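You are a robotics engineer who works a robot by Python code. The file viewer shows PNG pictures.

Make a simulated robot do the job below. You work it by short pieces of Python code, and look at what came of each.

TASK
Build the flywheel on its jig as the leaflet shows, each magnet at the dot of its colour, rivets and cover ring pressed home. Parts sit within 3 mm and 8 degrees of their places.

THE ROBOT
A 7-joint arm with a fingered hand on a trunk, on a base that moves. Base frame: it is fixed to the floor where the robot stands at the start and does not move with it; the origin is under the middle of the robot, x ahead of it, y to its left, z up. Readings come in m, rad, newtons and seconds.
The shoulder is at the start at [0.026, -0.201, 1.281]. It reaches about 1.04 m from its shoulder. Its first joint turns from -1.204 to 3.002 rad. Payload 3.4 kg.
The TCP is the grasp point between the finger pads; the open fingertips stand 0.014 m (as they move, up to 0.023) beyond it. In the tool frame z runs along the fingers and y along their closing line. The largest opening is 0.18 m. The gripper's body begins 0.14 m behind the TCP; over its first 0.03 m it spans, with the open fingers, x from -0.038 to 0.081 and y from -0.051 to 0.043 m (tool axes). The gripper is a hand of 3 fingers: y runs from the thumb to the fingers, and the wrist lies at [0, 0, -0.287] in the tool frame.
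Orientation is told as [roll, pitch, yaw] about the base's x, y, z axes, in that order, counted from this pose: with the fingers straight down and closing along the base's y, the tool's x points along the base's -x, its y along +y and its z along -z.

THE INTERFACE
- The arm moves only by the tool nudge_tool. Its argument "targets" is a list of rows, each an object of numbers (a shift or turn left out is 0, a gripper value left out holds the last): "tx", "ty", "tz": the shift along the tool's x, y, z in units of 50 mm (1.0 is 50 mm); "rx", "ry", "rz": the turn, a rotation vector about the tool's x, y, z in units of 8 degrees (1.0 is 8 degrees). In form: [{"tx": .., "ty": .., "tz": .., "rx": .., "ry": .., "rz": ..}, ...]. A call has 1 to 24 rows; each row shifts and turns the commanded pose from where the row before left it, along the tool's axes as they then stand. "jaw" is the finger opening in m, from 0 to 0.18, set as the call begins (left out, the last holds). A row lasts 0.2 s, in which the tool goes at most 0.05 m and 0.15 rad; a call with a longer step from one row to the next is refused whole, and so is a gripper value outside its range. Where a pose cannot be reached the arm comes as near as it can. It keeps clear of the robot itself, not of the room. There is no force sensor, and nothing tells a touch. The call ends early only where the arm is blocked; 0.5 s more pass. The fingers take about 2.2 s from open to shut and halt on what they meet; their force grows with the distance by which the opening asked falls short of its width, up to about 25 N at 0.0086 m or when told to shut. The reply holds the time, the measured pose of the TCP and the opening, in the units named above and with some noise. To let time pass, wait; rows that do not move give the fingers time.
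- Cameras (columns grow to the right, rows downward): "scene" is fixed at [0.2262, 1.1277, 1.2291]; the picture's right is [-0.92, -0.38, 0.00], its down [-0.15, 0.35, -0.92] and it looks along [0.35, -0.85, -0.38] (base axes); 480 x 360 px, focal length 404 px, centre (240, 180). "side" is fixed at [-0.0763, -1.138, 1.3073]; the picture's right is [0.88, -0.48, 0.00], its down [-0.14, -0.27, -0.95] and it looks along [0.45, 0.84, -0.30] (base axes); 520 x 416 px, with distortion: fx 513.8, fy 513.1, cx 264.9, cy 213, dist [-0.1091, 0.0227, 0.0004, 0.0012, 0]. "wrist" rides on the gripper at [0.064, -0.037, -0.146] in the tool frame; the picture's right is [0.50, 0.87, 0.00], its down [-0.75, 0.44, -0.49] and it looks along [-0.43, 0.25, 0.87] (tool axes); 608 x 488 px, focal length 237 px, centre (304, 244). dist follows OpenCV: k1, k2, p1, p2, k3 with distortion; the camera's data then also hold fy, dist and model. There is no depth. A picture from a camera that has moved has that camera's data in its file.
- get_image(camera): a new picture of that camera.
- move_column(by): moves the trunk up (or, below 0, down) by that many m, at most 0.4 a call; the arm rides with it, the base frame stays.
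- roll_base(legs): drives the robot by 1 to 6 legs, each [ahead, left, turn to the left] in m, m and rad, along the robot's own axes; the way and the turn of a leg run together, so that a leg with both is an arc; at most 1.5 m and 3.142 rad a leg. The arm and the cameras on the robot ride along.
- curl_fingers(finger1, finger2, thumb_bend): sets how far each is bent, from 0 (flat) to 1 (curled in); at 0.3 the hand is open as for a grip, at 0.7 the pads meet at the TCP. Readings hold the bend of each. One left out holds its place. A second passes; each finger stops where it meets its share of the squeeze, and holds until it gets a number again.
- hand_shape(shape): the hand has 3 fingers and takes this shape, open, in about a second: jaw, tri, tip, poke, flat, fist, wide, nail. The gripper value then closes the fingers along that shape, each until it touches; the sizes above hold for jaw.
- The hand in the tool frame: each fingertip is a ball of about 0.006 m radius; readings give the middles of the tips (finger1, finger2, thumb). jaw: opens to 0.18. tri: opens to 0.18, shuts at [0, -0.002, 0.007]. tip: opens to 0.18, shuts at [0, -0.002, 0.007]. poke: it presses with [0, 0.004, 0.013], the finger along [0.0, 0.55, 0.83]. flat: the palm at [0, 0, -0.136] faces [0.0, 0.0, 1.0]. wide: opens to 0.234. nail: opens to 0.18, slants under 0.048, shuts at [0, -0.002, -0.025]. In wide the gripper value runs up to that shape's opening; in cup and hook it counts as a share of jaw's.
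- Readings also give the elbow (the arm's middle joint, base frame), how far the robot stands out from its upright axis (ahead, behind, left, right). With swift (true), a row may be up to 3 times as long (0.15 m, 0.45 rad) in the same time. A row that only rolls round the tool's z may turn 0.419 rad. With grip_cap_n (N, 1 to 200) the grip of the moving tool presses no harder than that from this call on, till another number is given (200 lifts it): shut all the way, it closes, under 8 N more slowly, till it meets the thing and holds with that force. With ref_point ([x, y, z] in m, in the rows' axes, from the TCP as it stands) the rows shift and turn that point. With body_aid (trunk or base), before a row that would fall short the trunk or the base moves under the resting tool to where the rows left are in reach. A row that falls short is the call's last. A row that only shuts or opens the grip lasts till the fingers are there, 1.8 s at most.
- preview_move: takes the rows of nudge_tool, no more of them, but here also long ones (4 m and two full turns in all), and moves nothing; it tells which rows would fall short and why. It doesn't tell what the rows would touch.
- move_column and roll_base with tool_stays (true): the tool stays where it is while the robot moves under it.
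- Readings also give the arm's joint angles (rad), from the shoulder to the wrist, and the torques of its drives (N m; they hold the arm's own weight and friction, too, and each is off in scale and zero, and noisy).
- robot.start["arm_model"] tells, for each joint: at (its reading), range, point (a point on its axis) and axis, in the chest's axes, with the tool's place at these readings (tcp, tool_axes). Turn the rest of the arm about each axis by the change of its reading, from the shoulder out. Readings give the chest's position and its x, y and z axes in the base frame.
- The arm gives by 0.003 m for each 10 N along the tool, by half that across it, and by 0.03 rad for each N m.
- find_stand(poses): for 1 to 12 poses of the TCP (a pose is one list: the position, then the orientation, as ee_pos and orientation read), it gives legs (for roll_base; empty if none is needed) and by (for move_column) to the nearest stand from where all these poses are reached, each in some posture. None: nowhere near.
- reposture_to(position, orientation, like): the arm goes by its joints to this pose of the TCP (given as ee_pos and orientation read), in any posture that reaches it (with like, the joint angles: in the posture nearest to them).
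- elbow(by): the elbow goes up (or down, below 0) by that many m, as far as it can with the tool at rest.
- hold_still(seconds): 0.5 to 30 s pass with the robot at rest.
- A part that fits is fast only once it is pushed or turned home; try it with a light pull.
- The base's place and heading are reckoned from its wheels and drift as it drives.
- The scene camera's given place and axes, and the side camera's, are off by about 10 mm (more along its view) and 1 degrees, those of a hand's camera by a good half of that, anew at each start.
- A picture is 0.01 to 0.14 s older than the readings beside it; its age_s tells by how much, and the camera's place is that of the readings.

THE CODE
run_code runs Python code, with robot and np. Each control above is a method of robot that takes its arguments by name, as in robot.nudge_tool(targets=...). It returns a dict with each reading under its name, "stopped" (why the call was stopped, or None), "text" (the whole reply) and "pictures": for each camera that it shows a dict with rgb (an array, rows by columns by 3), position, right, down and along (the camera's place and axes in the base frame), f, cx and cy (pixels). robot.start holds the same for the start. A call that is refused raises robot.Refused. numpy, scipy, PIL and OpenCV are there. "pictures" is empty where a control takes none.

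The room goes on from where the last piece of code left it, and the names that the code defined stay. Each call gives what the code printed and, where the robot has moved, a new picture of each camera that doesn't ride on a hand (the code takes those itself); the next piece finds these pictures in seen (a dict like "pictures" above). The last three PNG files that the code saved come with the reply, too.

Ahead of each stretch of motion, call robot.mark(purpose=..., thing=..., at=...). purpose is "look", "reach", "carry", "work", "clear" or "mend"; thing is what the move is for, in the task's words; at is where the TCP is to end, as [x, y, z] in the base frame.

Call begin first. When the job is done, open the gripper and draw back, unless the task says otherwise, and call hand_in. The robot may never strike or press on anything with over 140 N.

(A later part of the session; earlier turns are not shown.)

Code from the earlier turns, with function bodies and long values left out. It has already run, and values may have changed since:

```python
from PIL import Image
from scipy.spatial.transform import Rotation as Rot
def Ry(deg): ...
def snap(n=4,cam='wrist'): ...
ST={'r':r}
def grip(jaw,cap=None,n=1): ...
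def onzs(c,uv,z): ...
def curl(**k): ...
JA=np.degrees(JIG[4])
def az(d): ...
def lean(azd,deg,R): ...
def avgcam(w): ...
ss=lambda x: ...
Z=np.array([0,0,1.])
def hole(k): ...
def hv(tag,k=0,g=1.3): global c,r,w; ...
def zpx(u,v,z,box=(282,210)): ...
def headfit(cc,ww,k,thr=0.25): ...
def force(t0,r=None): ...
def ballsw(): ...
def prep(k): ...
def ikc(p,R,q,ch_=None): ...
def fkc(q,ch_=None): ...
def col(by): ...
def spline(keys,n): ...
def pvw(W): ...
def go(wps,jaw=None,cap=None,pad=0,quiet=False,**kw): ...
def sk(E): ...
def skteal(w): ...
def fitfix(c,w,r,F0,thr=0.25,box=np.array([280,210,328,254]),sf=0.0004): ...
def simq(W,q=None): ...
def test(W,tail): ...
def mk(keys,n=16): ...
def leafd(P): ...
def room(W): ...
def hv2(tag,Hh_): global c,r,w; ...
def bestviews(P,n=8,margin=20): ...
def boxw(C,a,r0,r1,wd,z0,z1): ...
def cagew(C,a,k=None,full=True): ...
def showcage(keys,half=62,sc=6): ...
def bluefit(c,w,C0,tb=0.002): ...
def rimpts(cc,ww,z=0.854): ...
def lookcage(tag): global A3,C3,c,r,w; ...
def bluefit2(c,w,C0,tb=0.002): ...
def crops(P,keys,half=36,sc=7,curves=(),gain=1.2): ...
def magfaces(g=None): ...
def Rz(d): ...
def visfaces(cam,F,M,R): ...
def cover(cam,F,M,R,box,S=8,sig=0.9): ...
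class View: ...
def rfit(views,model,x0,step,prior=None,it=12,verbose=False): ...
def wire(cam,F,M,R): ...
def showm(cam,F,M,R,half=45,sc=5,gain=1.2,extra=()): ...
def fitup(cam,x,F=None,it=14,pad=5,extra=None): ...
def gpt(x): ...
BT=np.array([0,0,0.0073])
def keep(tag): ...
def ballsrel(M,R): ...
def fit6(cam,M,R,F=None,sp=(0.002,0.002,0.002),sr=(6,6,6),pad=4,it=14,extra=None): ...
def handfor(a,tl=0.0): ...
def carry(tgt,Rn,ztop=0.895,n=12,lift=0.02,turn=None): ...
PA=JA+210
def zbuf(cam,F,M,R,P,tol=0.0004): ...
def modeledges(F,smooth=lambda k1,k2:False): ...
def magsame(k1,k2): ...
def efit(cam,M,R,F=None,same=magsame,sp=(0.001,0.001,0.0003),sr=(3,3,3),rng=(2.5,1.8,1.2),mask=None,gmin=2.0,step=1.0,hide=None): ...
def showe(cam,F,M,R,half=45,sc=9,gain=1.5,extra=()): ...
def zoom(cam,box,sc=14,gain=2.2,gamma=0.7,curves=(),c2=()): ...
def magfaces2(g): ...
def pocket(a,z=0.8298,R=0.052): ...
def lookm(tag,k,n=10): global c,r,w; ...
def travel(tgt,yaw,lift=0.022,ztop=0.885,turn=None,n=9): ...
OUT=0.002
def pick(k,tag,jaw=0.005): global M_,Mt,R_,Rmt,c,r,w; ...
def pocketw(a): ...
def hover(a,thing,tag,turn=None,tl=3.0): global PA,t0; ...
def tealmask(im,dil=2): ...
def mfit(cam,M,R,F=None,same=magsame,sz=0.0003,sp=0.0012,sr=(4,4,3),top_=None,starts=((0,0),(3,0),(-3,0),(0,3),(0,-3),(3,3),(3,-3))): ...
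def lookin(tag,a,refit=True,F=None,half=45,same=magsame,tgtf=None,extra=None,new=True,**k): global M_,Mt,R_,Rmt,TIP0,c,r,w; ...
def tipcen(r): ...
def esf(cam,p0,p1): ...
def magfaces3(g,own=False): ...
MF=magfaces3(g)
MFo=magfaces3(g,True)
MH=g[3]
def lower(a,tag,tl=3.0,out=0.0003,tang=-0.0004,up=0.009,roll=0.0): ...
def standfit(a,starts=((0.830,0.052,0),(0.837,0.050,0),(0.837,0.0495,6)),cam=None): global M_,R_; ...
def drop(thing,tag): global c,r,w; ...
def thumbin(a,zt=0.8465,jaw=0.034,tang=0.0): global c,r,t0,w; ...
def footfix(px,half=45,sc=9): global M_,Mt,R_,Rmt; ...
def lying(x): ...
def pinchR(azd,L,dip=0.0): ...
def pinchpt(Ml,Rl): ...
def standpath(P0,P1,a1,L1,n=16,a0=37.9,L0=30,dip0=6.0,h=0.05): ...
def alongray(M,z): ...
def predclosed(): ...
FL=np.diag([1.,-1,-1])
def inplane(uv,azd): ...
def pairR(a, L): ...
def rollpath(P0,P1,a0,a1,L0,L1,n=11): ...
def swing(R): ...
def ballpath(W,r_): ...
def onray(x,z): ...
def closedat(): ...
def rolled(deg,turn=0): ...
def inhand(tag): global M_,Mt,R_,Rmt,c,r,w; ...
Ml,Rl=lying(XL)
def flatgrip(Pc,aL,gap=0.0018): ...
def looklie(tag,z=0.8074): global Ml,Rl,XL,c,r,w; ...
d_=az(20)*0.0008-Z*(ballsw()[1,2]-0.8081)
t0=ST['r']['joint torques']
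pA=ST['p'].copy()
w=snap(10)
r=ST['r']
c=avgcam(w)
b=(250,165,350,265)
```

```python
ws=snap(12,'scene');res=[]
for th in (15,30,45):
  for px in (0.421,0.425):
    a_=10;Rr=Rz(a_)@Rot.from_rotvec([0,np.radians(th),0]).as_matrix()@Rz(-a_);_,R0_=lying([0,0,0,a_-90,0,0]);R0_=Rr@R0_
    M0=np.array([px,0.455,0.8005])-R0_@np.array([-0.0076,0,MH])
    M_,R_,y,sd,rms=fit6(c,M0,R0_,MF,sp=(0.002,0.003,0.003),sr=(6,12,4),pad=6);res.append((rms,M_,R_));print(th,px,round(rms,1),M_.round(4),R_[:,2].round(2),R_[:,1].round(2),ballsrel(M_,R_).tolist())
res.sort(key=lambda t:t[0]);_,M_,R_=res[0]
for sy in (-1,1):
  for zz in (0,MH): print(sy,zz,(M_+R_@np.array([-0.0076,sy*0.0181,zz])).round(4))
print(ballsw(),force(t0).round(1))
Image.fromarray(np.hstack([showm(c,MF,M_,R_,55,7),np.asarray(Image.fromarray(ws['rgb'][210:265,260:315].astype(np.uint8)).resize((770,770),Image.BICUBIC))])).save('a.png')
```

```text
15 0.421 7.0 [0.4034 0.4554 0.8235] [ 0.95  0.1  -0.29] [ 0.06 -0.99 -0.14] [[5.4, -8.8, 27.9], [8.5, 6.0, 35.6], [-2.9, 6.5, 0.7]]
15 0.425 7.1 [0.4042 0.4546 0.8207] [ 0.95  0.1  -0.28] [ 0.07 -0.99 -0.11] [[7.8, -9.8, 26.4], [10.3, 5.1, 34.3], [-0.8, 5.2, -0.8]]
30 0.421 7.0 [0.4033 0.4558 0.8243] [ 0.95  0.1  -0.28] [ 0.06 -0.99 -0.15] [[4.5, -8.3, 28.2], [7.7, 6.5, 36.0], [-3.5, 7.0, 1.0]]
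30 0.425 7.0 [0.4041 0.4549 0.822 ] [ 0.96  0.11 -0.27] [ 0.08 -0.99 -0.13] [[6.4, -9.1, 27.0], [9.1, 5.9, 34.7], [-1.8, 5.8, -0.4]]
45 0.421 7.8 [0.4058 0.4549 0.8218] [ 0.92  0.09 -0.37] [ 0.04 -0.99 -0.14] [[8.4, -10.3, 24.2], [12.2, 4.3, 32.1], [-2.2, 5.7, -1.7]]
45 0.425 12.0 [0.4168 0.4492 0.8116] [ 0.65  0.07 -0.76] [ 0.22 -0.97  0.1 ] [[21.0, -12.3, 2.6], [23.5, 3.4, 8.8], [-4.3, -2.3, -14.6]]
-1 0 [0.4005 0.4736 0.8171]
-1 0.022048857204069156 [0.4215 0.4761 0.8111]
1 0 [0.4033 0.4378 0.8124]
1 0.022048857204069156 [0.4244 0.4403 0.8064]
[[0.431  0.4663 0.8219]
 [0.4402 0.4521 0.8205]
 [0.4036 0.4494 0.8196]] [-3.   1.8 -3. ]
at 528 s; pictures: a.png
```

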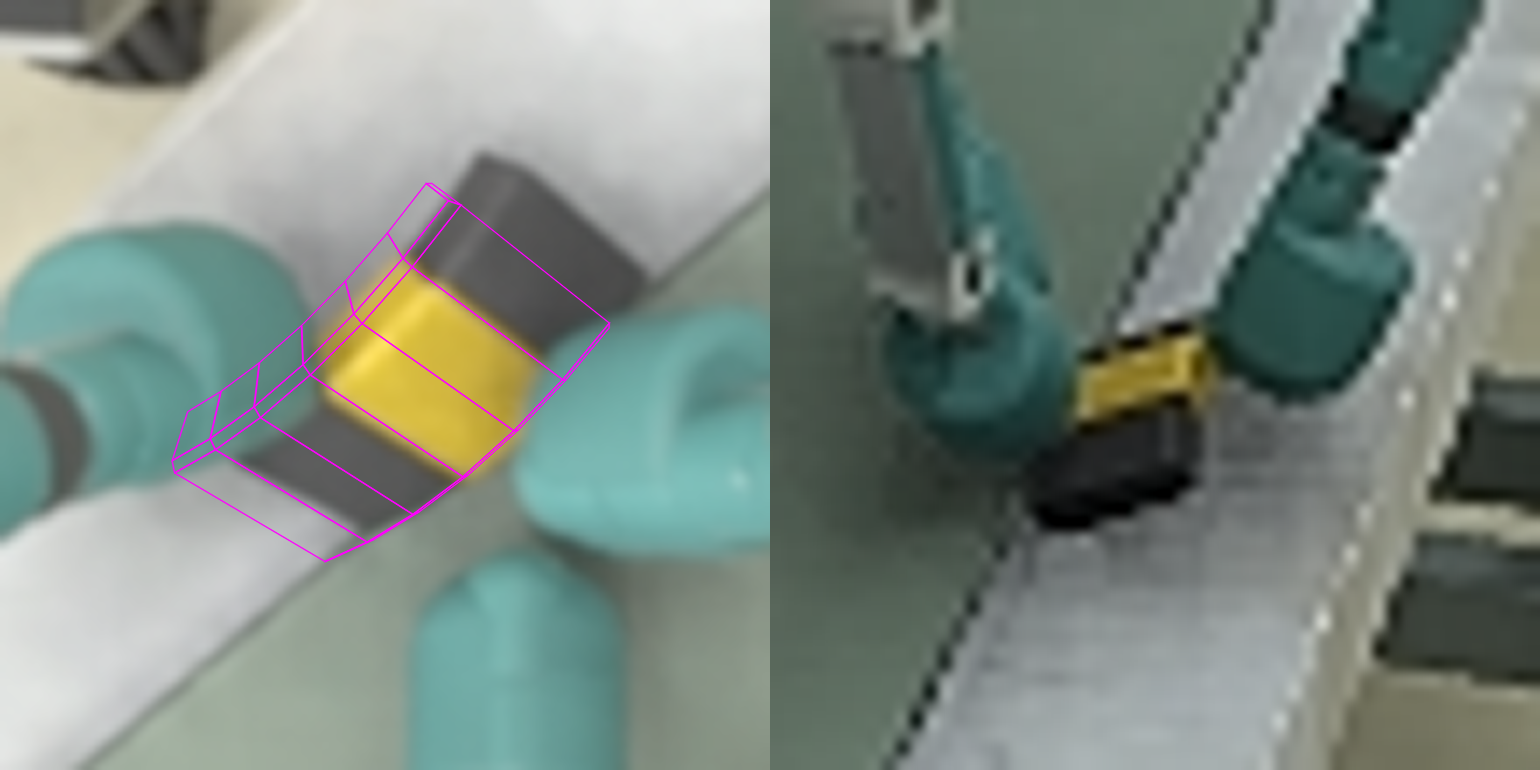

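```python
def tipped(y):
    """y: pivot x, pivot y, facing azimuth, tilt, pivot z, roll"""
    _,R0_=lying([0,0,0,y[2]-90,0,y[5]]);R0_=Rz(y[2])@Rot.from_rotvec([0,np.radians(y[3]),0]).as_matrix()@Rz(-y[2])@R0_
    return np.array([y[0],y[1],y[4]])-R0_@np.array([-0.0076,0,MH]),R0_
res=[]
for th in (20,32):
  for py in (0.458,0.461):
    y=np.array([0.426,py,5,th]);g=lambda y:[*y,0.8008,0]
    for rep in range(2):
        vs=[View(c,MF,*tipped(g(y)),pad=7-2*rep)];y,sd,rms=rfit(vs,lambda y:[(MF,*tipped(g(y)))],y,[0.0004]*2+[1.2]*2,it=10)
    print(y.round(4),round(rms,1));res.append((rms,y))
res.sort(key=lambda t:t[0]);YT=res[0][1];M_,R_=tipped([*YT,0.8008,0]);print(ballsrel(M_,R_).tolist())
M2,R2,y,sd,rms,n=efit(c,M_,R_,sp=(0.002,0.002,0.002),sr=(4,4,4),rng=(3,2,1.5,1.0));print(ballsrel(M2,R2).tolist(),R2.round(2),rms,n)
for sy in (-1,1):
  for zz in (0,MH): print(sy,zz,(M2+R2@np.array([-0.0076,sy*0.0181,zz])).round(4))
Image.fromarray(np.hstack([showm(c,MF,M_,R_,45,9,1.6),showm(c,MF,M2,R2,45,9,1.6)])).save('a.png')
print(onzs(c,np.array([[250+(1600-800)/8,165+118/8],[250+(1410-800)/8,165+272/8],[250+(1080-800)/8,165+565/8],[250+(810-800)/8,165+790/8]]),0.8055))
```

```text
[ 0.4251  0.4615  5.1236 21.7883] 6.0
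[ 0.4251  0.4616  4.8268 22.431 ] 6.0
[ 0.4224  0.4542 -1.6164 35.2633] 8.9
[ 0.4247  0.4616  5.5004 23.7985] 6.2
[[14.3, -4.2, 20.1], [15.9, 10.8, 28.0], [1.5, 10.2, -5.8]]
[[11.7, -3.5, 21.8], [13.8, 11.4, 29.8], [-1.7, 11.3, -3.6]] [[ 0.4   0.08  0.91]
 [ 0.03 -1.    0.07]
 [ 0.92 -0.01 -0.4 ]] 0.2828840685767583 35
-1 0 [0.4022 0.4788 0.813 ]
-1 0.022048857204069156 [0.4224 0.4804 0.8041]
1 0 [0.405  0.4427 0.8128]
1 0.022048857204069156 [0.4252 0.4443 0.8039]
[[0.4256 0.5036 0.8055]
 [0.426  0.4823 0.8055]
 [0.4289 0.4387 0.8055]
 [0.4304 0.3983 0.8055]]
at 528 s; pictures: a.png
```

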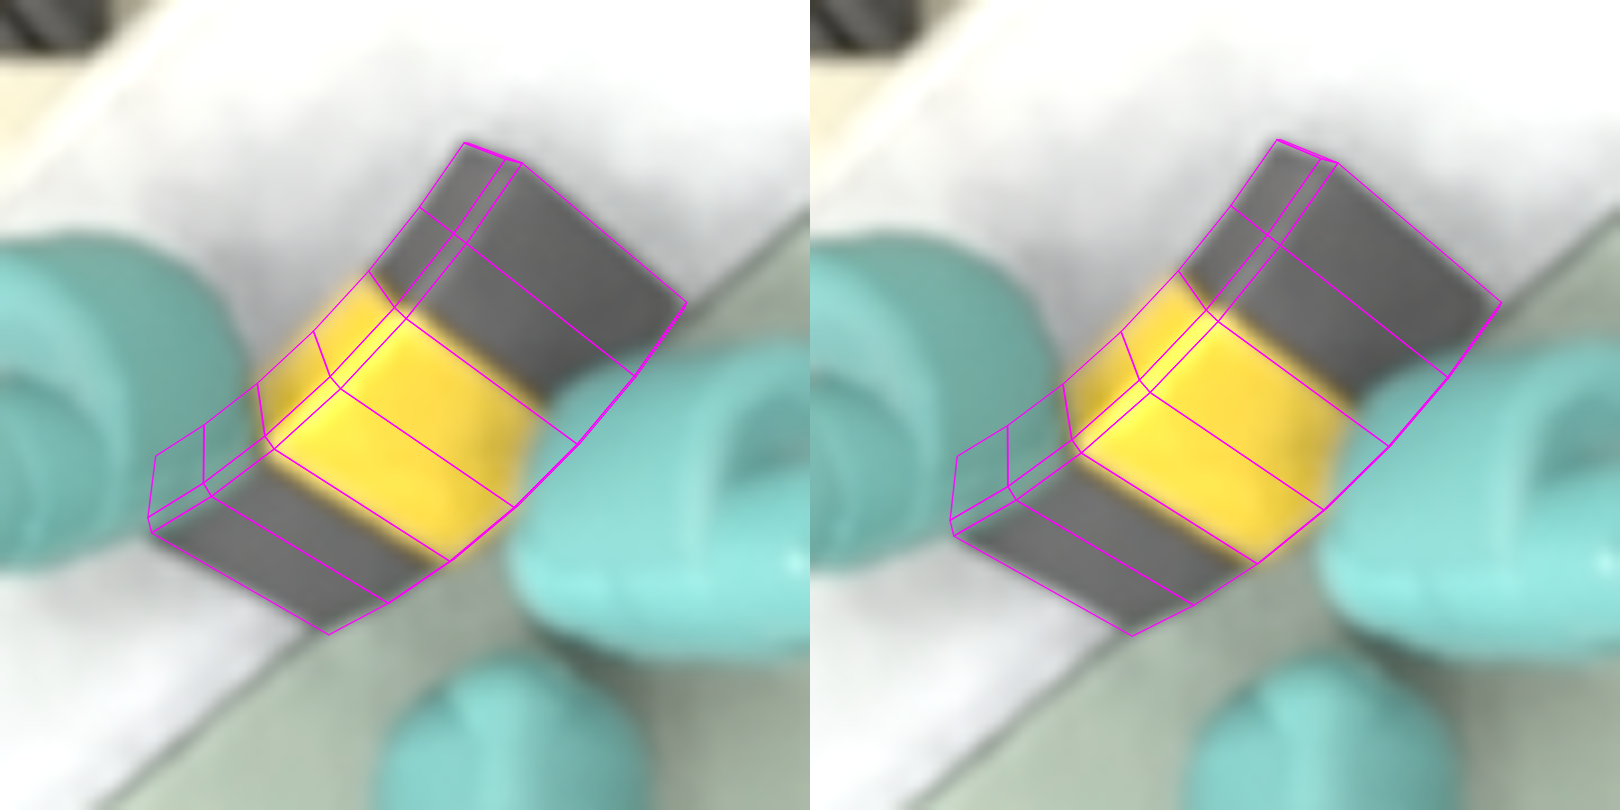

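```python
EW=np.array([0.4275,0.4616,0.806]);aW=2.8;TB=np.array([0,-0.021,0.0072])
def hw(B,L,a=aW): 
    Rn=lean(a+180,L,Ry(a+270));return (np.array(B)-Rn@TB,Rn)
def rollball(th,L,L0=20,d0=0.0067,dE=0.0055,de=0.0041,H=0.0233,rb=0.006,inter=0.0025,E=None):
    E=EW if E is None else E;s=rb*np.radians(th+L-L0)
    if s<d0-de: d,l=d0-s,H+rb
    else: ph=min((s-(d0-de))/rb,np.pi/2);d,l=de-rb*np.sin(ph),H+rb*np.cos(ph)
    t=np.radians(th);v=l*(-np.cos(t)*az(aW)+np.sin(t)*Z)+(d-dE)*(np.sin(t)*az(aW)+np.cos(t)*Z);return E+v*(1-inter/np.linalg.norm(v))
off=(ST['p']-c['tcp'])*0.5
W=[hw(np.array(B)+off,L,a) for B,L,a in (((0.4035,0.4513,0.8160),6,19),((0.3975,0.4515,0.8125),12,17),((0.3935,0.455,0.8102),17,10),((0.3935,0.4602,0.8078),20,aW))]
W2=[hw(rollball(th,20+th*0.38),20+th*0.38) for th in np.linspace(0,72,10)]
print(off,pvw(W+W2),simq(W+W2)[-1].round(2))
robot.mark(purpose='mend',thing='yellow magnet',at=list(W[-1][0]))
go(W,jaw=0.030,cap=8);t0=ST['r']['joint torques']
XL=np.array([0.4275-0.0125,0.461,0.8074,aW-90,0,0]);looklie(227);print(r['fingertips'])
```

```text
[ 0.001  -0.0007 -0.0002] (15, 'every row is in reach\n') [ 1.61 -0.13 -2.25  1.97 -2.09  1.74 -0.25]
t 529.4 pos [0.4109 0.46   0.8209] err mm [-0.9 -0.4 -0.6] rot err deg [0.34 0.02 0.23] w 0.0293 q [ 1.7   0.2  -2.15  2.04 -1.97  1.31 -0.55] stopped None
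[  0.4146   0.4644   0.8073 -87.0981   0.       0.    ] 0.33 35 balls [[10.9, -14.6, 21.2], [8.2, 23.6, 21.3], [-0.7, 3.6, -9.8]] [0.8194 0.8165 0.8074]
[[0.0187, 0.0119, 0.0063], [-0.0195, 0.0111, 0.0088], [0.0005, -0.0212, 0.0069]]
at 529 s; pictures: scene, side, a.png
```

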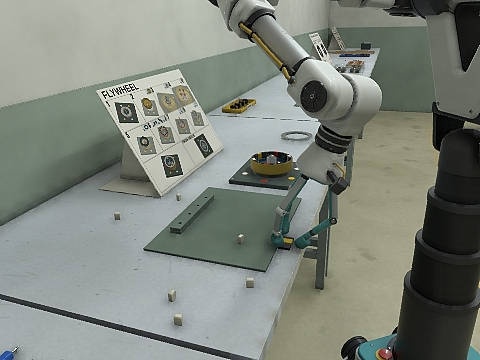

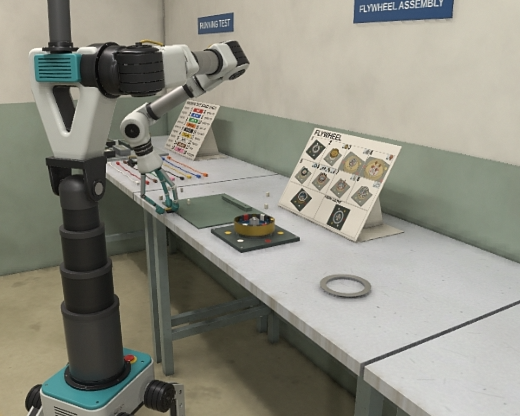

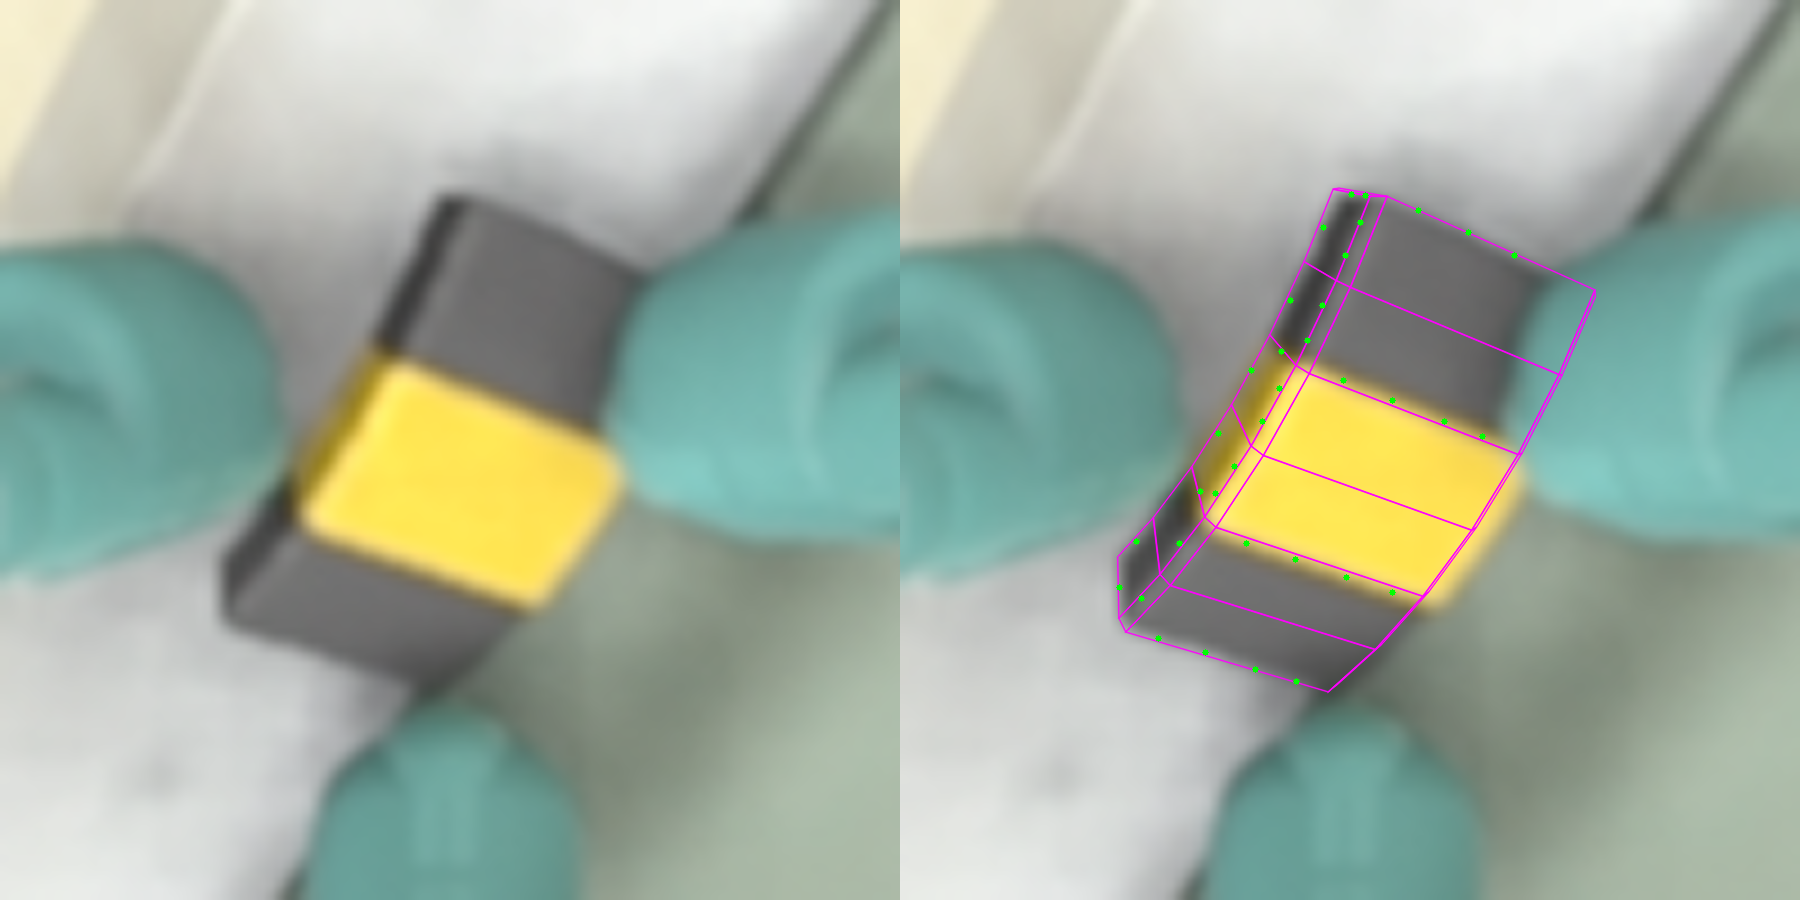

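```python
aW=XL[3]+90;EW=Ml+Rl@np.array([-0.0021,0,0.023]);EW[2]=0.806;print(EW,aW)
off=(ST['p']-c['tcp'])*0.7+(ST['R']@TB-c['Rt']@np.array(r['fingertips'][2]))*0.7;print(off)
Lf=lambda th:20+th*0.38
W=[hw(rollball(0,20,inter=-0.001,H=0.023)+off,20,aW),hw(rollball(0,20,inter=0.003,H=0.023)+off,20,aW)]
for th in (4,10,18,26,34,42,50,58,65,70): W.append(hw(rollball(th,Lf(th),inter=0.0032-0.0015*th/70,H=0.023)+off,Lf(th),aW))
for p,R_ in W: print((p+R_@TB).round(4))
robot.mark(purpose='work',thing='yellow magnet',at=list(W[-1][0]))
go(W)
w=snap(10);r=ST['r'];c=avgcam(w);keep(228);print(r['fingertips'],force(t0).round(1));ws=snap(10,'scene')
def onedge(th,dE=0.0055):
    _,R0_=lying([0,0,0,aW-90,0,0]);R0_=Rz(aW)@Rot.from_rotvec([0,np.radians(th),0]).as_matrix()@Rz(-aW)@R0_;return EW-R0_@np.array([-0.0076+dE,0,0.0225]),R0_
M_,R_=onedge(70)
Image.fromarray(np.hstack([showm(c,MF,M_,R_,55,7),np.asarray(Image.fromarray(ws['rgb'][205:260,255:310].astype(np.uint8)).resize((770,770),Image.BICUBIC))])).save('a.png')
```

```text
[0.4266 0.465  0.806 ] 2.901924994848372
[ 0.0004 -0.0001  0.0001]
[0.397  0.4634 0.8074]
[0.401  0.4636 0.8072]
[0.4012 0.4636 0.8085]
[0.4013 0.4636 0.8104]
[0.4017 0.4636 0.813 ]
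[0.4024 0.4636 0.8156]
[0.4035 0.4637 0.818 ]
[0.405  0.4638 0.8202]
[0.4068 0.4639 0.8221]
[0.409  0.464  0.8238]
[0.4112 0.4641 0.825 ]
[0.4128 0.4642 0.8257]
t 532.2 pos [0.4212 0.4652 0.8452] err mm [-0.8  0.6 -0.7] rot err deg [0.22 0.2  0.01] w 0.0303 q [ 1.65 -0.15 -2.24  1.98 -2.04  1.71 -0.24] stopped None
[[0.0187, 0.0119, 0.0063], [-0.0195, 0.0111, 0.0088], [0.0005, -0.0212, 0.0069]] [-2.6  0.6  1.4]
at 532 s; pictures: scene, side, a.png
```

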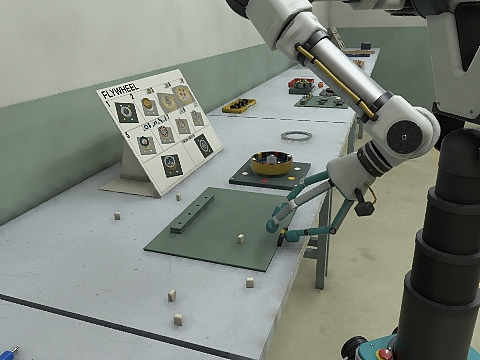

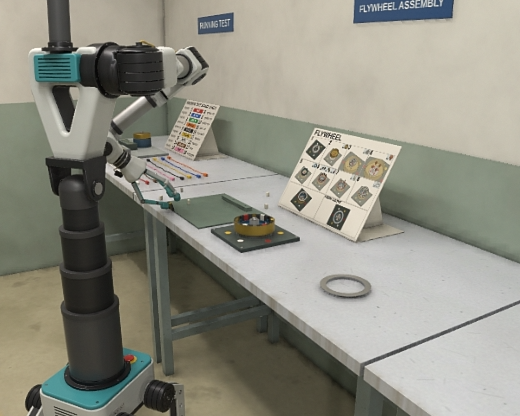

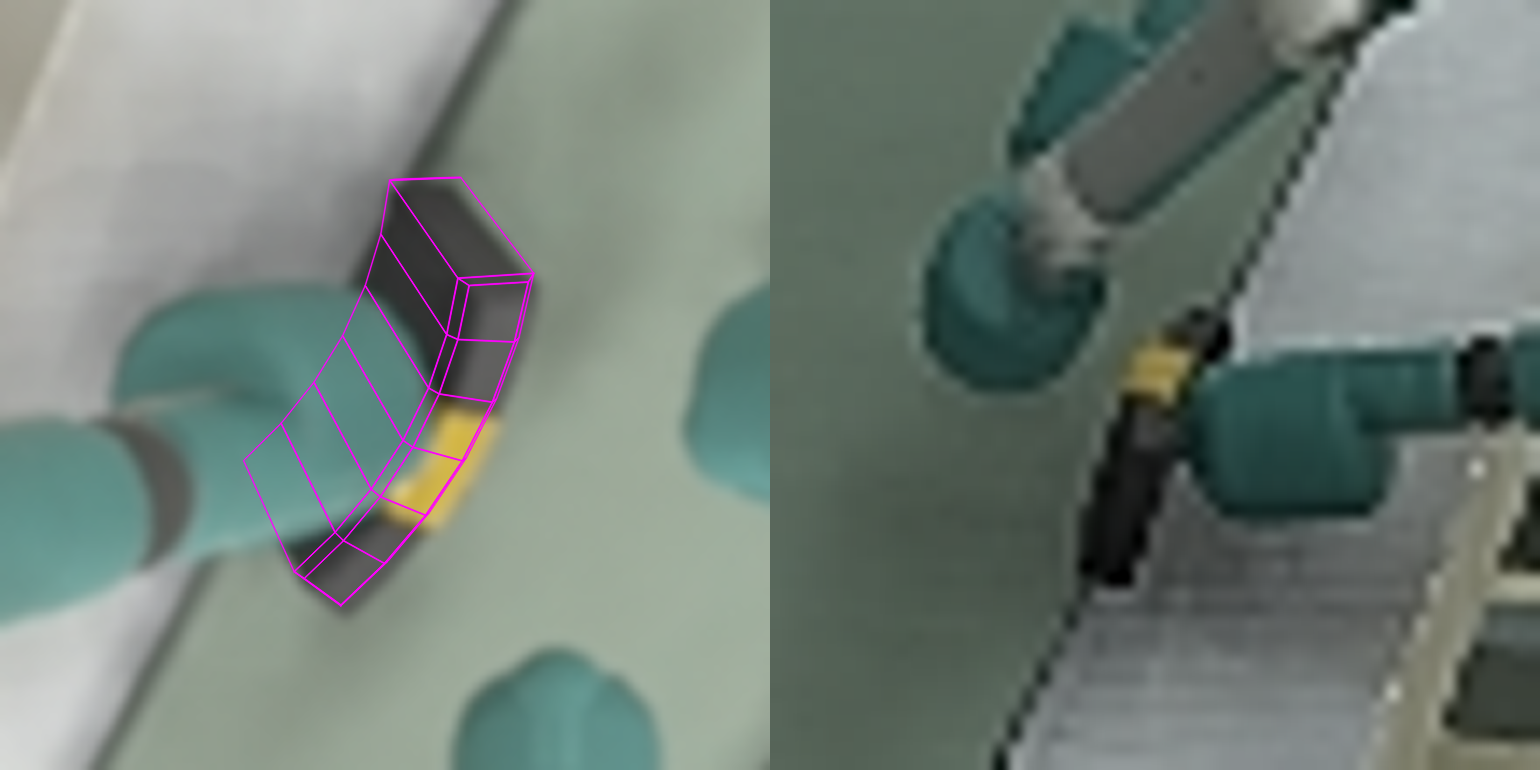

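```python
M0,R0_=onedge(71);M0=M0+R0_@np.array([0,0,MH]);R0_=R0_@FL
M1,R1,y,sd,rms=fit6(c,M0,R0_,MF,sp=(0.002,0.002,0.001),sr=(2,6,3));print((y[:3]*1000).round(1),y[3:].round(1),round(rms,1),ballsrel(M1,R1).tolist())
M2,R2,y,sd,rms,n=efit(c,M0,R0_,sp=(0.002,0.002,0.0007),sr=(2,6,3),rng=(3,2,1.5,1.0));print(np.round(y,4),rms,n,ballsrel(M2,R2).tolist())
for M,R_ in ((M1,R1),(M2,R2)): print('tilt',np.degrees(np.arcsin(R_[2,2])).round(1),'edge in magnet axes',((EW-M)@R_*1000).round(1),'corner',(M+R_@np.array([-0.0076,0,0])).round(4))
print(ballsw())
Image.fromarray(np.hstack([showm(c,MF,M1,R1,45,9,1.6),showm(c,MF,M2,R2,45,9,1.6)])).save('a.png')
```

```text
[-0.1 -0.7  1.2] [1.3 4.7 0.9] 3.1 [[18.2, 20.4, 38.1], [18.2, -17.9, 36.2], [-9.8, 2.4, 20.3]]
[ 0.0003 -0.0011  0.0009 -0.4097  3.8776 -0.4014] 0.3116558700947011 38 [[17.7, 20.5, 38.7], [18.5, -17.7, 35.7], [-10.2, 2.3, 20.7]]
tilt 75.6 edge in magnet axes [-0.9  0.4 -1.6] corner [0.4197 0.4641 0.8059]
tilt 74.9 edge in magnet axes [-1.6  1.2 -1.4] corner [0.4204 0.4636 0.8057]
[[0.4339 0.4848 0.8496]
 [0.4371 0.4468 0.8471]
 [0.4125 0.4657 0.825 ]]
at 532 s; pictures: a.png
```

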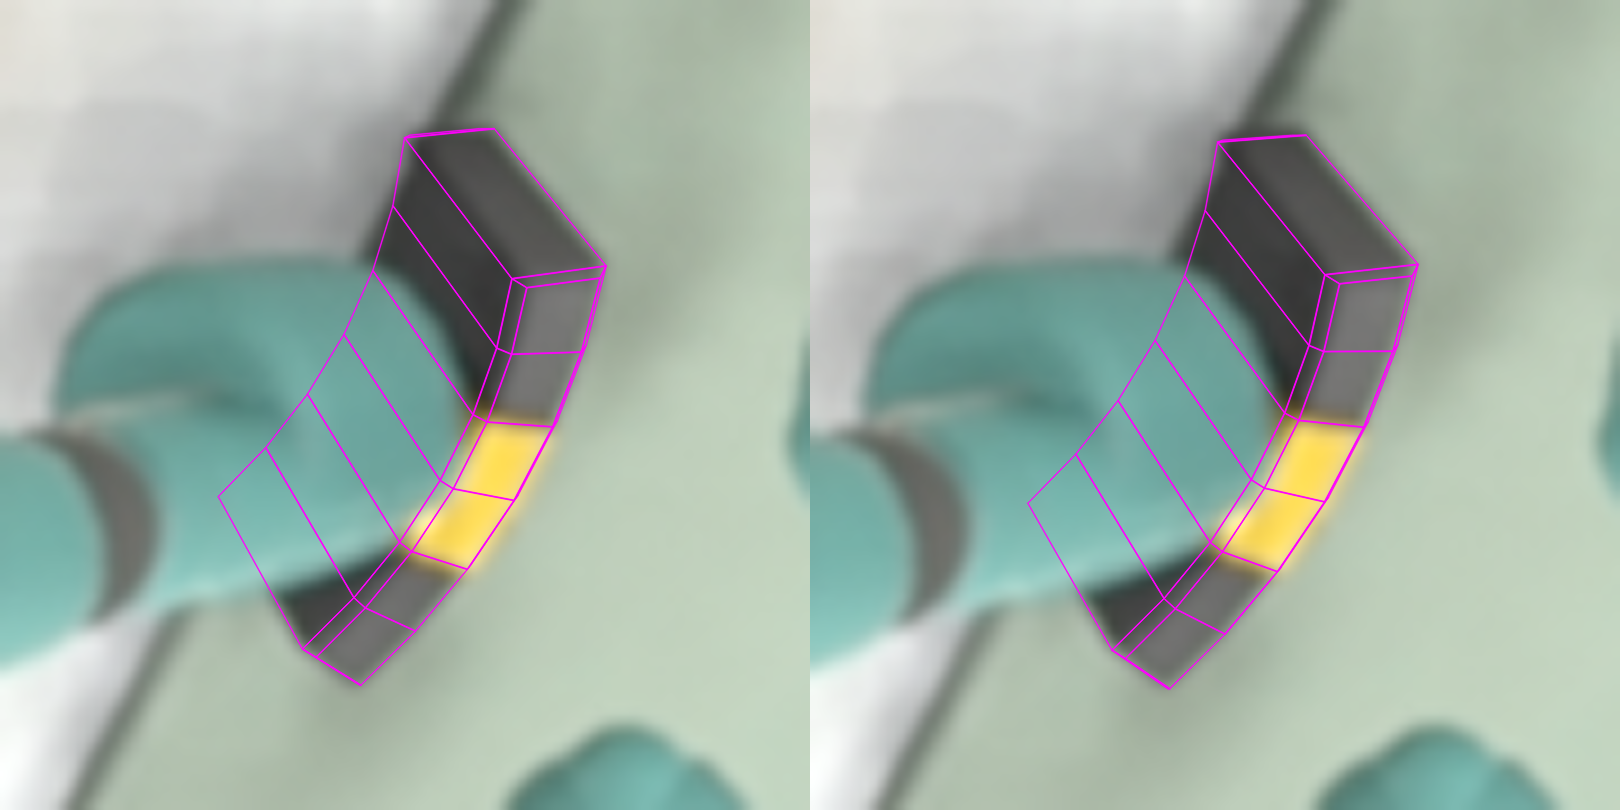

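```python
print(OUT)
B0=ST['p']+ST['R']@TB;B1=B0-Z*0.0008-az(aW+90)*0.0015+az(aW)*0.0003;L0=swing(ST['R'])[2];W=[]
for i,s in enumerate(np.linspace(0,1,7)[1:]):
    Rn=lean(aW+180,L0+(2-L0)*(0.7*s+0.3*ss(s)),Ry(aW+270));Tb=np.array([0,-0.0172 if i>0 else -0.018,0.0072]);W.append((B0+(B1-B0)*s-Rn@Tb,Rn))
robot.mark(purpose='reach',thing='yellow magnet',at=list(W[-1][0]))
go(W,jaw=0.022,cap=8)
w=snap(10);r=ST['r'];c=avgcam(w);keep(229);print(r['fingertips']);ws=snap(10,'scene')
M1,R1,y,sd,rms=fit6(c,M1,R1,MF,sp=(0.002,0.002,0.001),sr=(2,8,3));print((y[:3]*1000).round(1),y[3:].round(1),round(rms,1),ballsrel(M1,R1).tolist())
print('tilt',np.degrees(np.arctan2(R1[2,2],-R1[:,2]@az(aW))).round(1),'edge in magnet axes',((EW-M1)@R1*1000).round(1),ballsw()[:,2])
Image.fromarray(np.hstack([showm(c,MF,M1,R1,55,7),np.asarray(Image.fromarray(ws['rgb'][205:260,255:310].astype(np.uint8)).resize((770,770),Image.BICUBIC))])).save('a.png')
```

```text
0.002
t 534.5 pos [0.4297 0.4643 0.8318] err mm [-0.4  0.8 -0.9] rot err deg [ 0.22  0.23 -0.11] w 0.0223 q [ 1.69  0.48 -2.1   1.93 -1.7   1.1  -1.02] stopped None
[[0.0148, 0.0081, 0.0076], [-0.0151, 0.0081, 0.0071], [0.0003, -0.0162, 0.0068]]
[ 0.9  0.6 -0.3] [-1.2 -4.6 -1. ] 3.8 [[13.8, 14.3, 11.8], [14.0, -15.6, 12.2], [-9.2, -0.2, 19.7]]
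tilt 71.1 edge in magnet axes [-2.8  0.  -1.3] [0.8238 0.8242 0.8238]
at 534 s; pictures: scene, side, a.png
```

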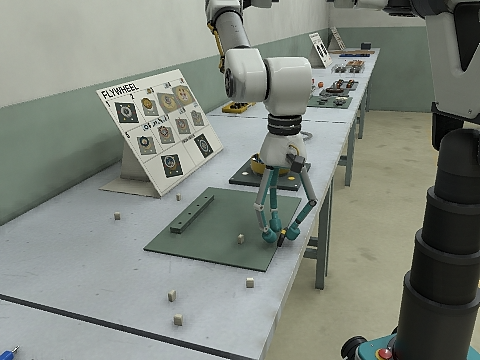

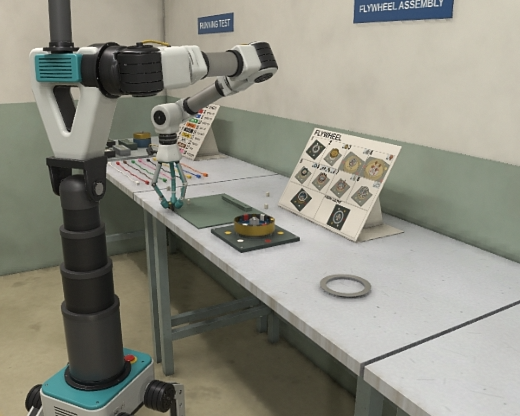

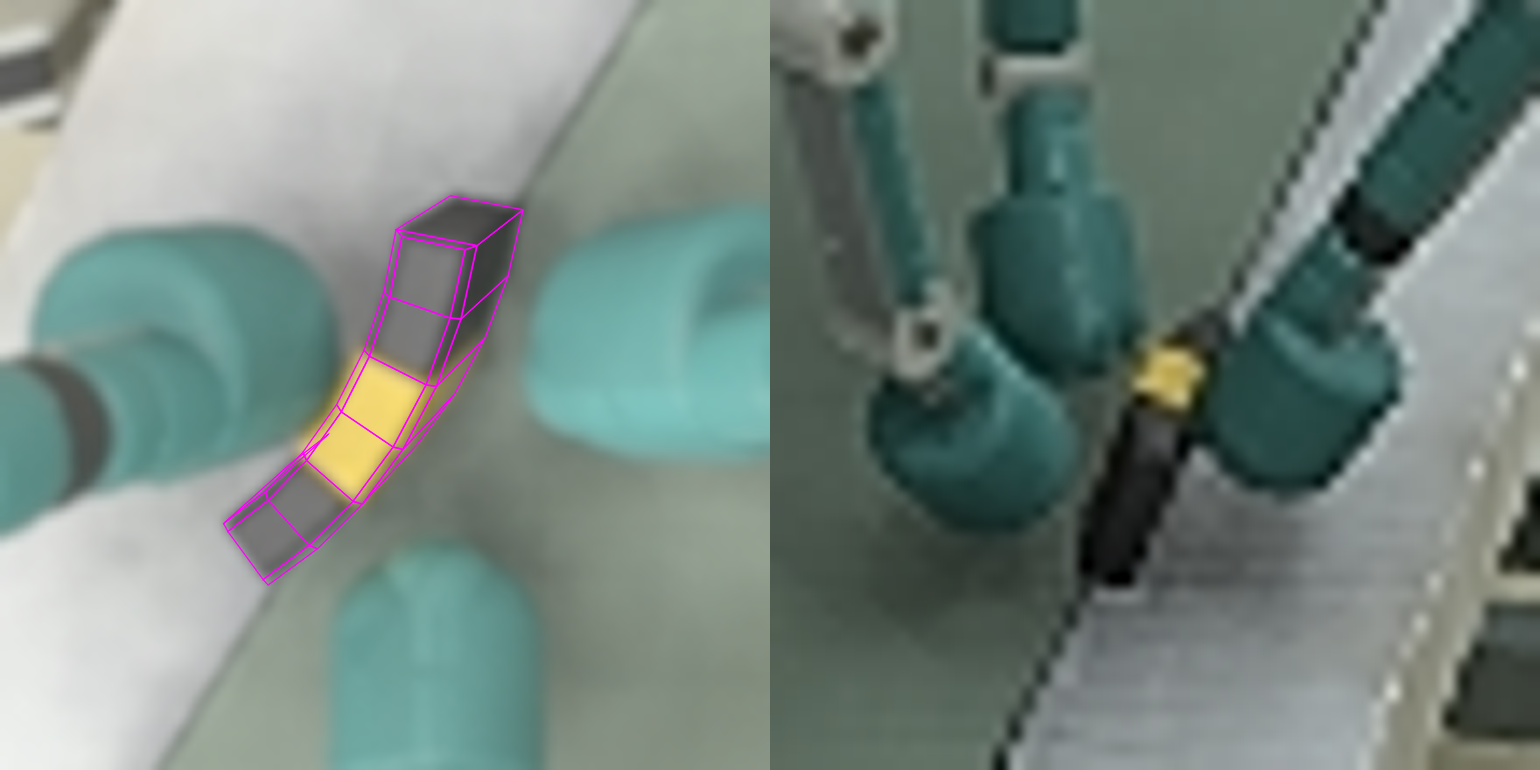

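```python
Rn=Ry(aW+270);A=ST['p']+ST['R']@BT+az(aW)*0.0023+Z*0.0012
go([(A-Rn@BT,Rn)],quiet=True);grip(0.005,8)
w=snap(12);r=ST['r'];c=avgcam(w);keep(230)
M0=EW+az(aW)*0.002;M_,R_,y,sd,rms=fit6(c,M0,Rz(aW),MFo,sp=(0.002,0.002,0.0001),sr=(2,5,3));print('in hand',(y[:3]*1000).round(1),y[3:].round(1),round(rms,1),ballsrel(M_,R_).tolist())
Mt=c['Rt'].T@(M_-c['tcp']);Rmt=c['Rt'].T@R_;TIP0=tipcen(r)
Image.fromarray(np.hstack([showm(c,MF,M_,R_,45,9,1.5),zoom(c207,(265,180,355,270),9,1.5)])).save('a.png');print(r207['fingertips'])
```

```text
t 536.8 pos [0.4311 0.4649 0.8326] err mm [-1.5  1.2 -1.3] rot err deg [0.11 0.18 0.07] w 0.0102 q [ 1.69  0.5  -2.1   1.92 -1.66  1.09 -1.08] stopped None
tips [[0.0041, 0.0058, 0.0053], [-0.0052, 0.0051, 0.0046], [-0.0003, -0.0102, 0.0071]] [0.7, 0.7, 0.68]
in hand [ 1.5 -0.8  0.2] [ 1.8 -2.5  1.6] 4.2 [[7.7, 4.4, 20.3], [6.8, -4.8, 21.3], [-8.4, 0.4, 19.4]]
[[0.0049, 0.0037, 0.006], [-0.0051, 0.0043, 0.0056], [0.0003, -0.011, 0.0079]]
at 537 s; pictures: scene, side, a.png
```

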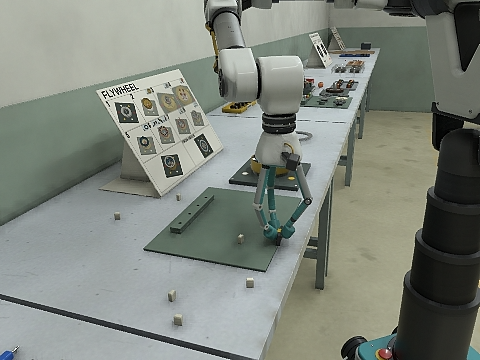

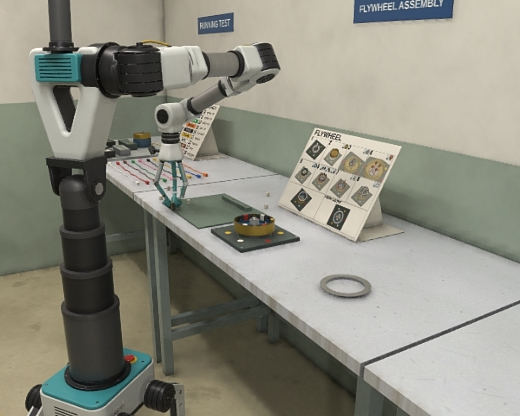

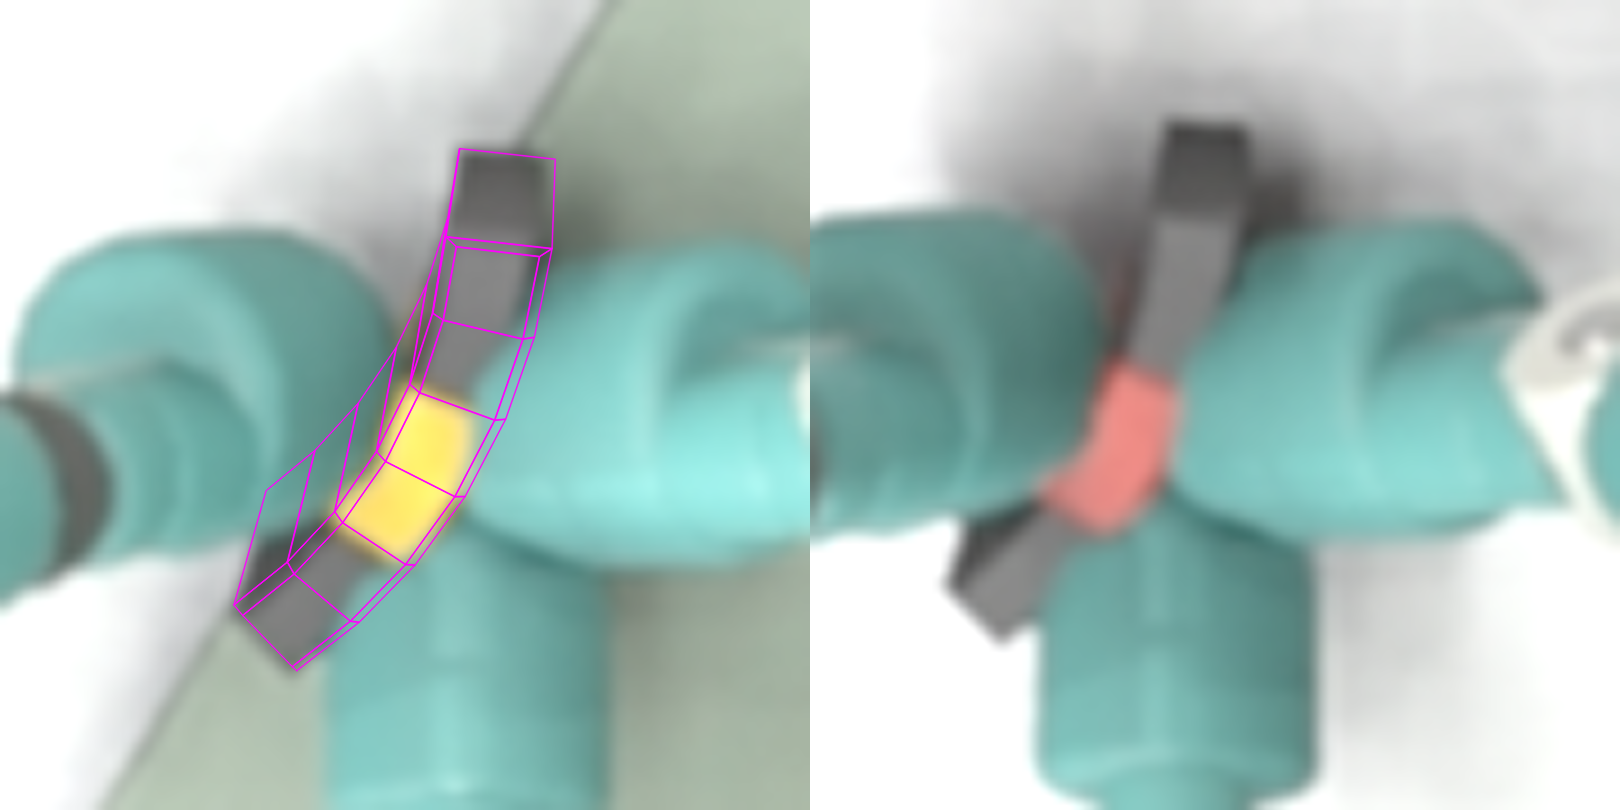

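```python
print(r207['ee_pos'])
e,rv=hover(JA+150,'yellow magnet',231,turn=-211,tl=6.0)
Image.fromarray(zoom(c,(150,60,450,340),4,1.2)).save('b.png')
```

```text
[0.4923, 0.6495, 0.8263]
40 rows, yaw 61
t 546.6 pos [0.5118 0.1342 0.8819] err mm [-0.7 -0.5 -1.7] rot err deg [-0.14 -0.04  0.01] w 0.0108 q [ 1.81  1.8  -2.1   2.33 -1.78  1.34  1.76] stopped None
9.9:[3.1 1.2 0.7] | 9.4:[2.7 1.  0.6] | 9.2:[3.1 1.1 0.7] | 8.5:[3.2 1.3 0.9]
rms 0.25 16
foot (out,tang,up) [-3.3  1.1 25.6] turn (roll,out-lean,yaw) [ 2.9 -4.8  0.8] balls over rim [24.4 24.  22.1] F(o,t,z) [0. 0. 0.] [[0.0055, 0.0029, 0.0052], [-0.0061, 0.0034, 0.0059], [0.0001, -0.011, 0.0068]]
at 547 s; pictures: scene, side, a.png, b.png
```

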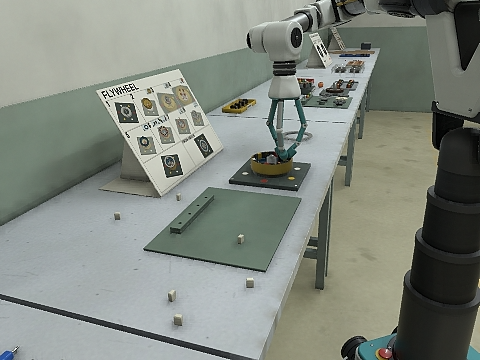

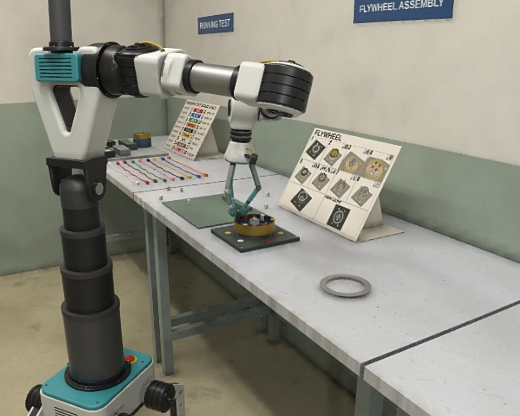

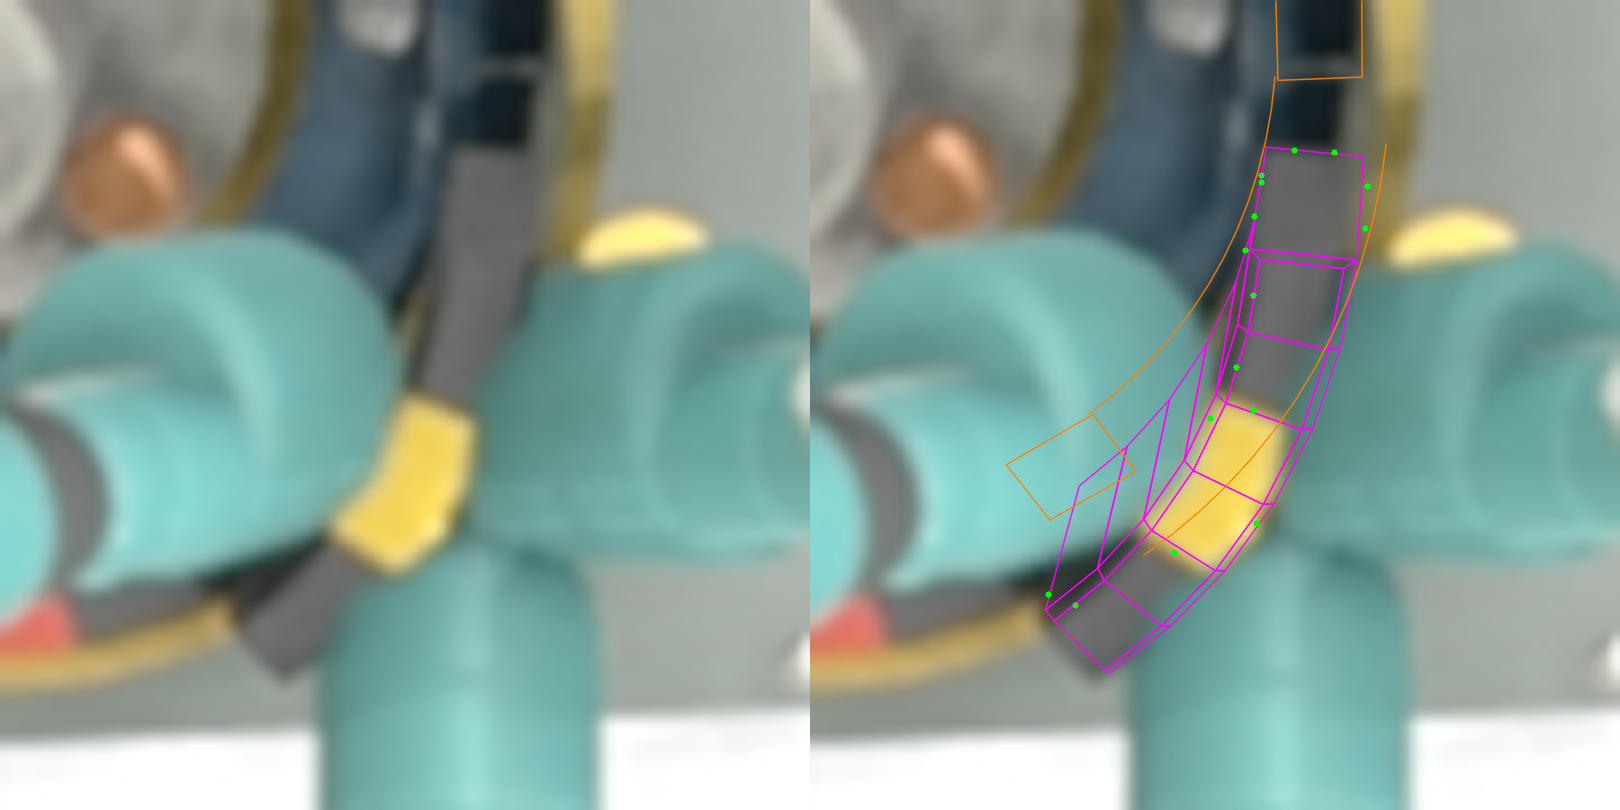

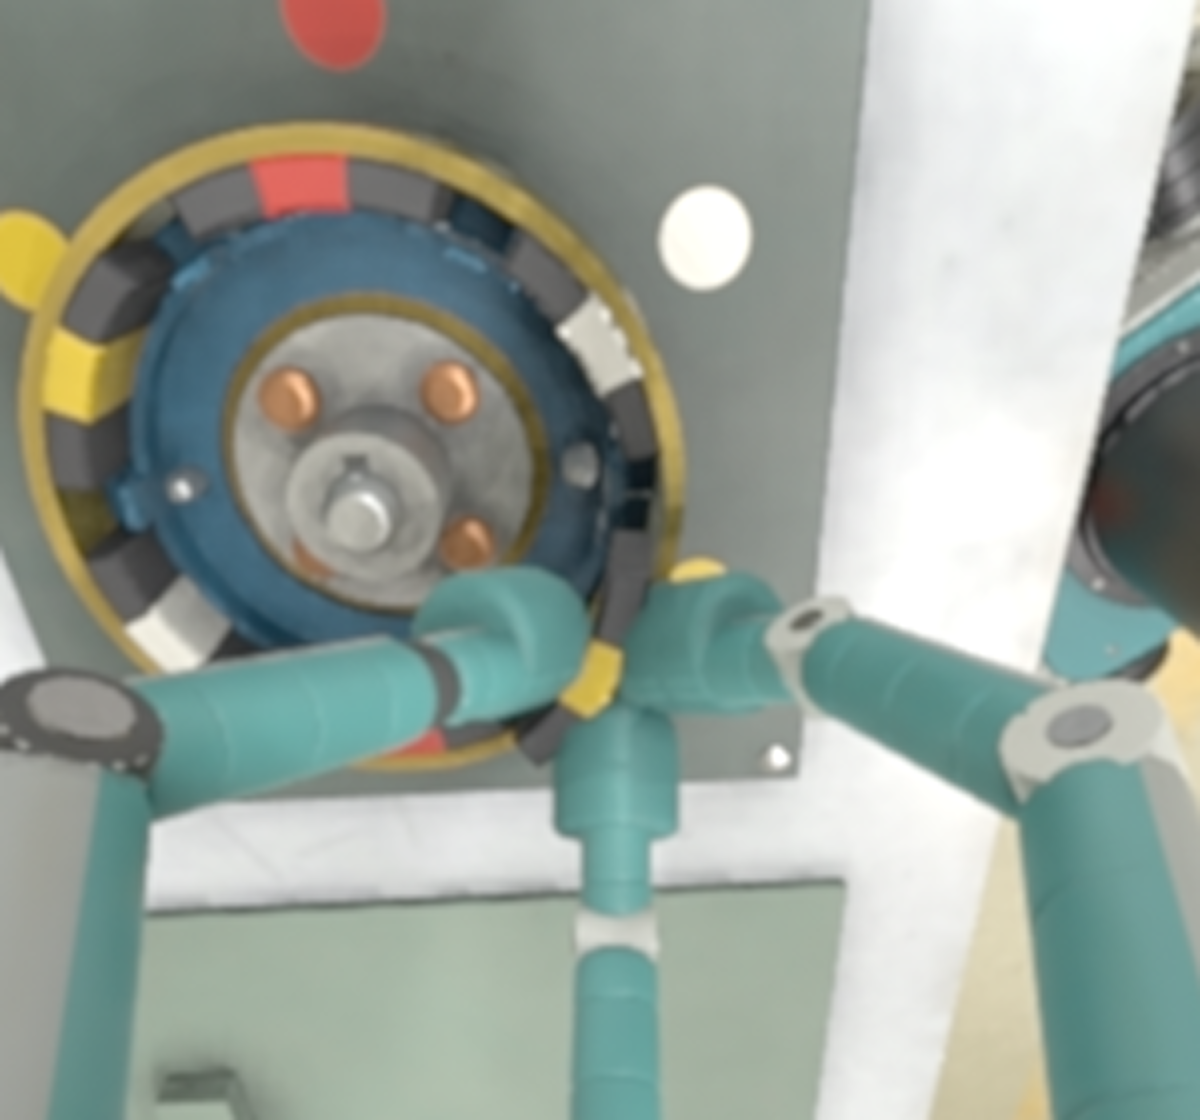

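```python
e,rv=lower(PA,232,tl=6.5,out=0.0,tang=0.0009,up=0.009,roll=0.5)
```

```text
foot (out,tang,up) [-0.7  0.9  9. ] turn (roll,out-lean,yaw) [ 0.6 -6.6 -0.1] balls over rim [7.7 7.8 5.2] F(o,t,z) [-0.4  0.1  0. ] [[0.0055, 0.0029, 0.0052], [-0.0061, 0.0034, 0.0059], [0.0001, -0.011, 0.0068]]
at 548 s; pictures: scene, side, a.png, b.png
```

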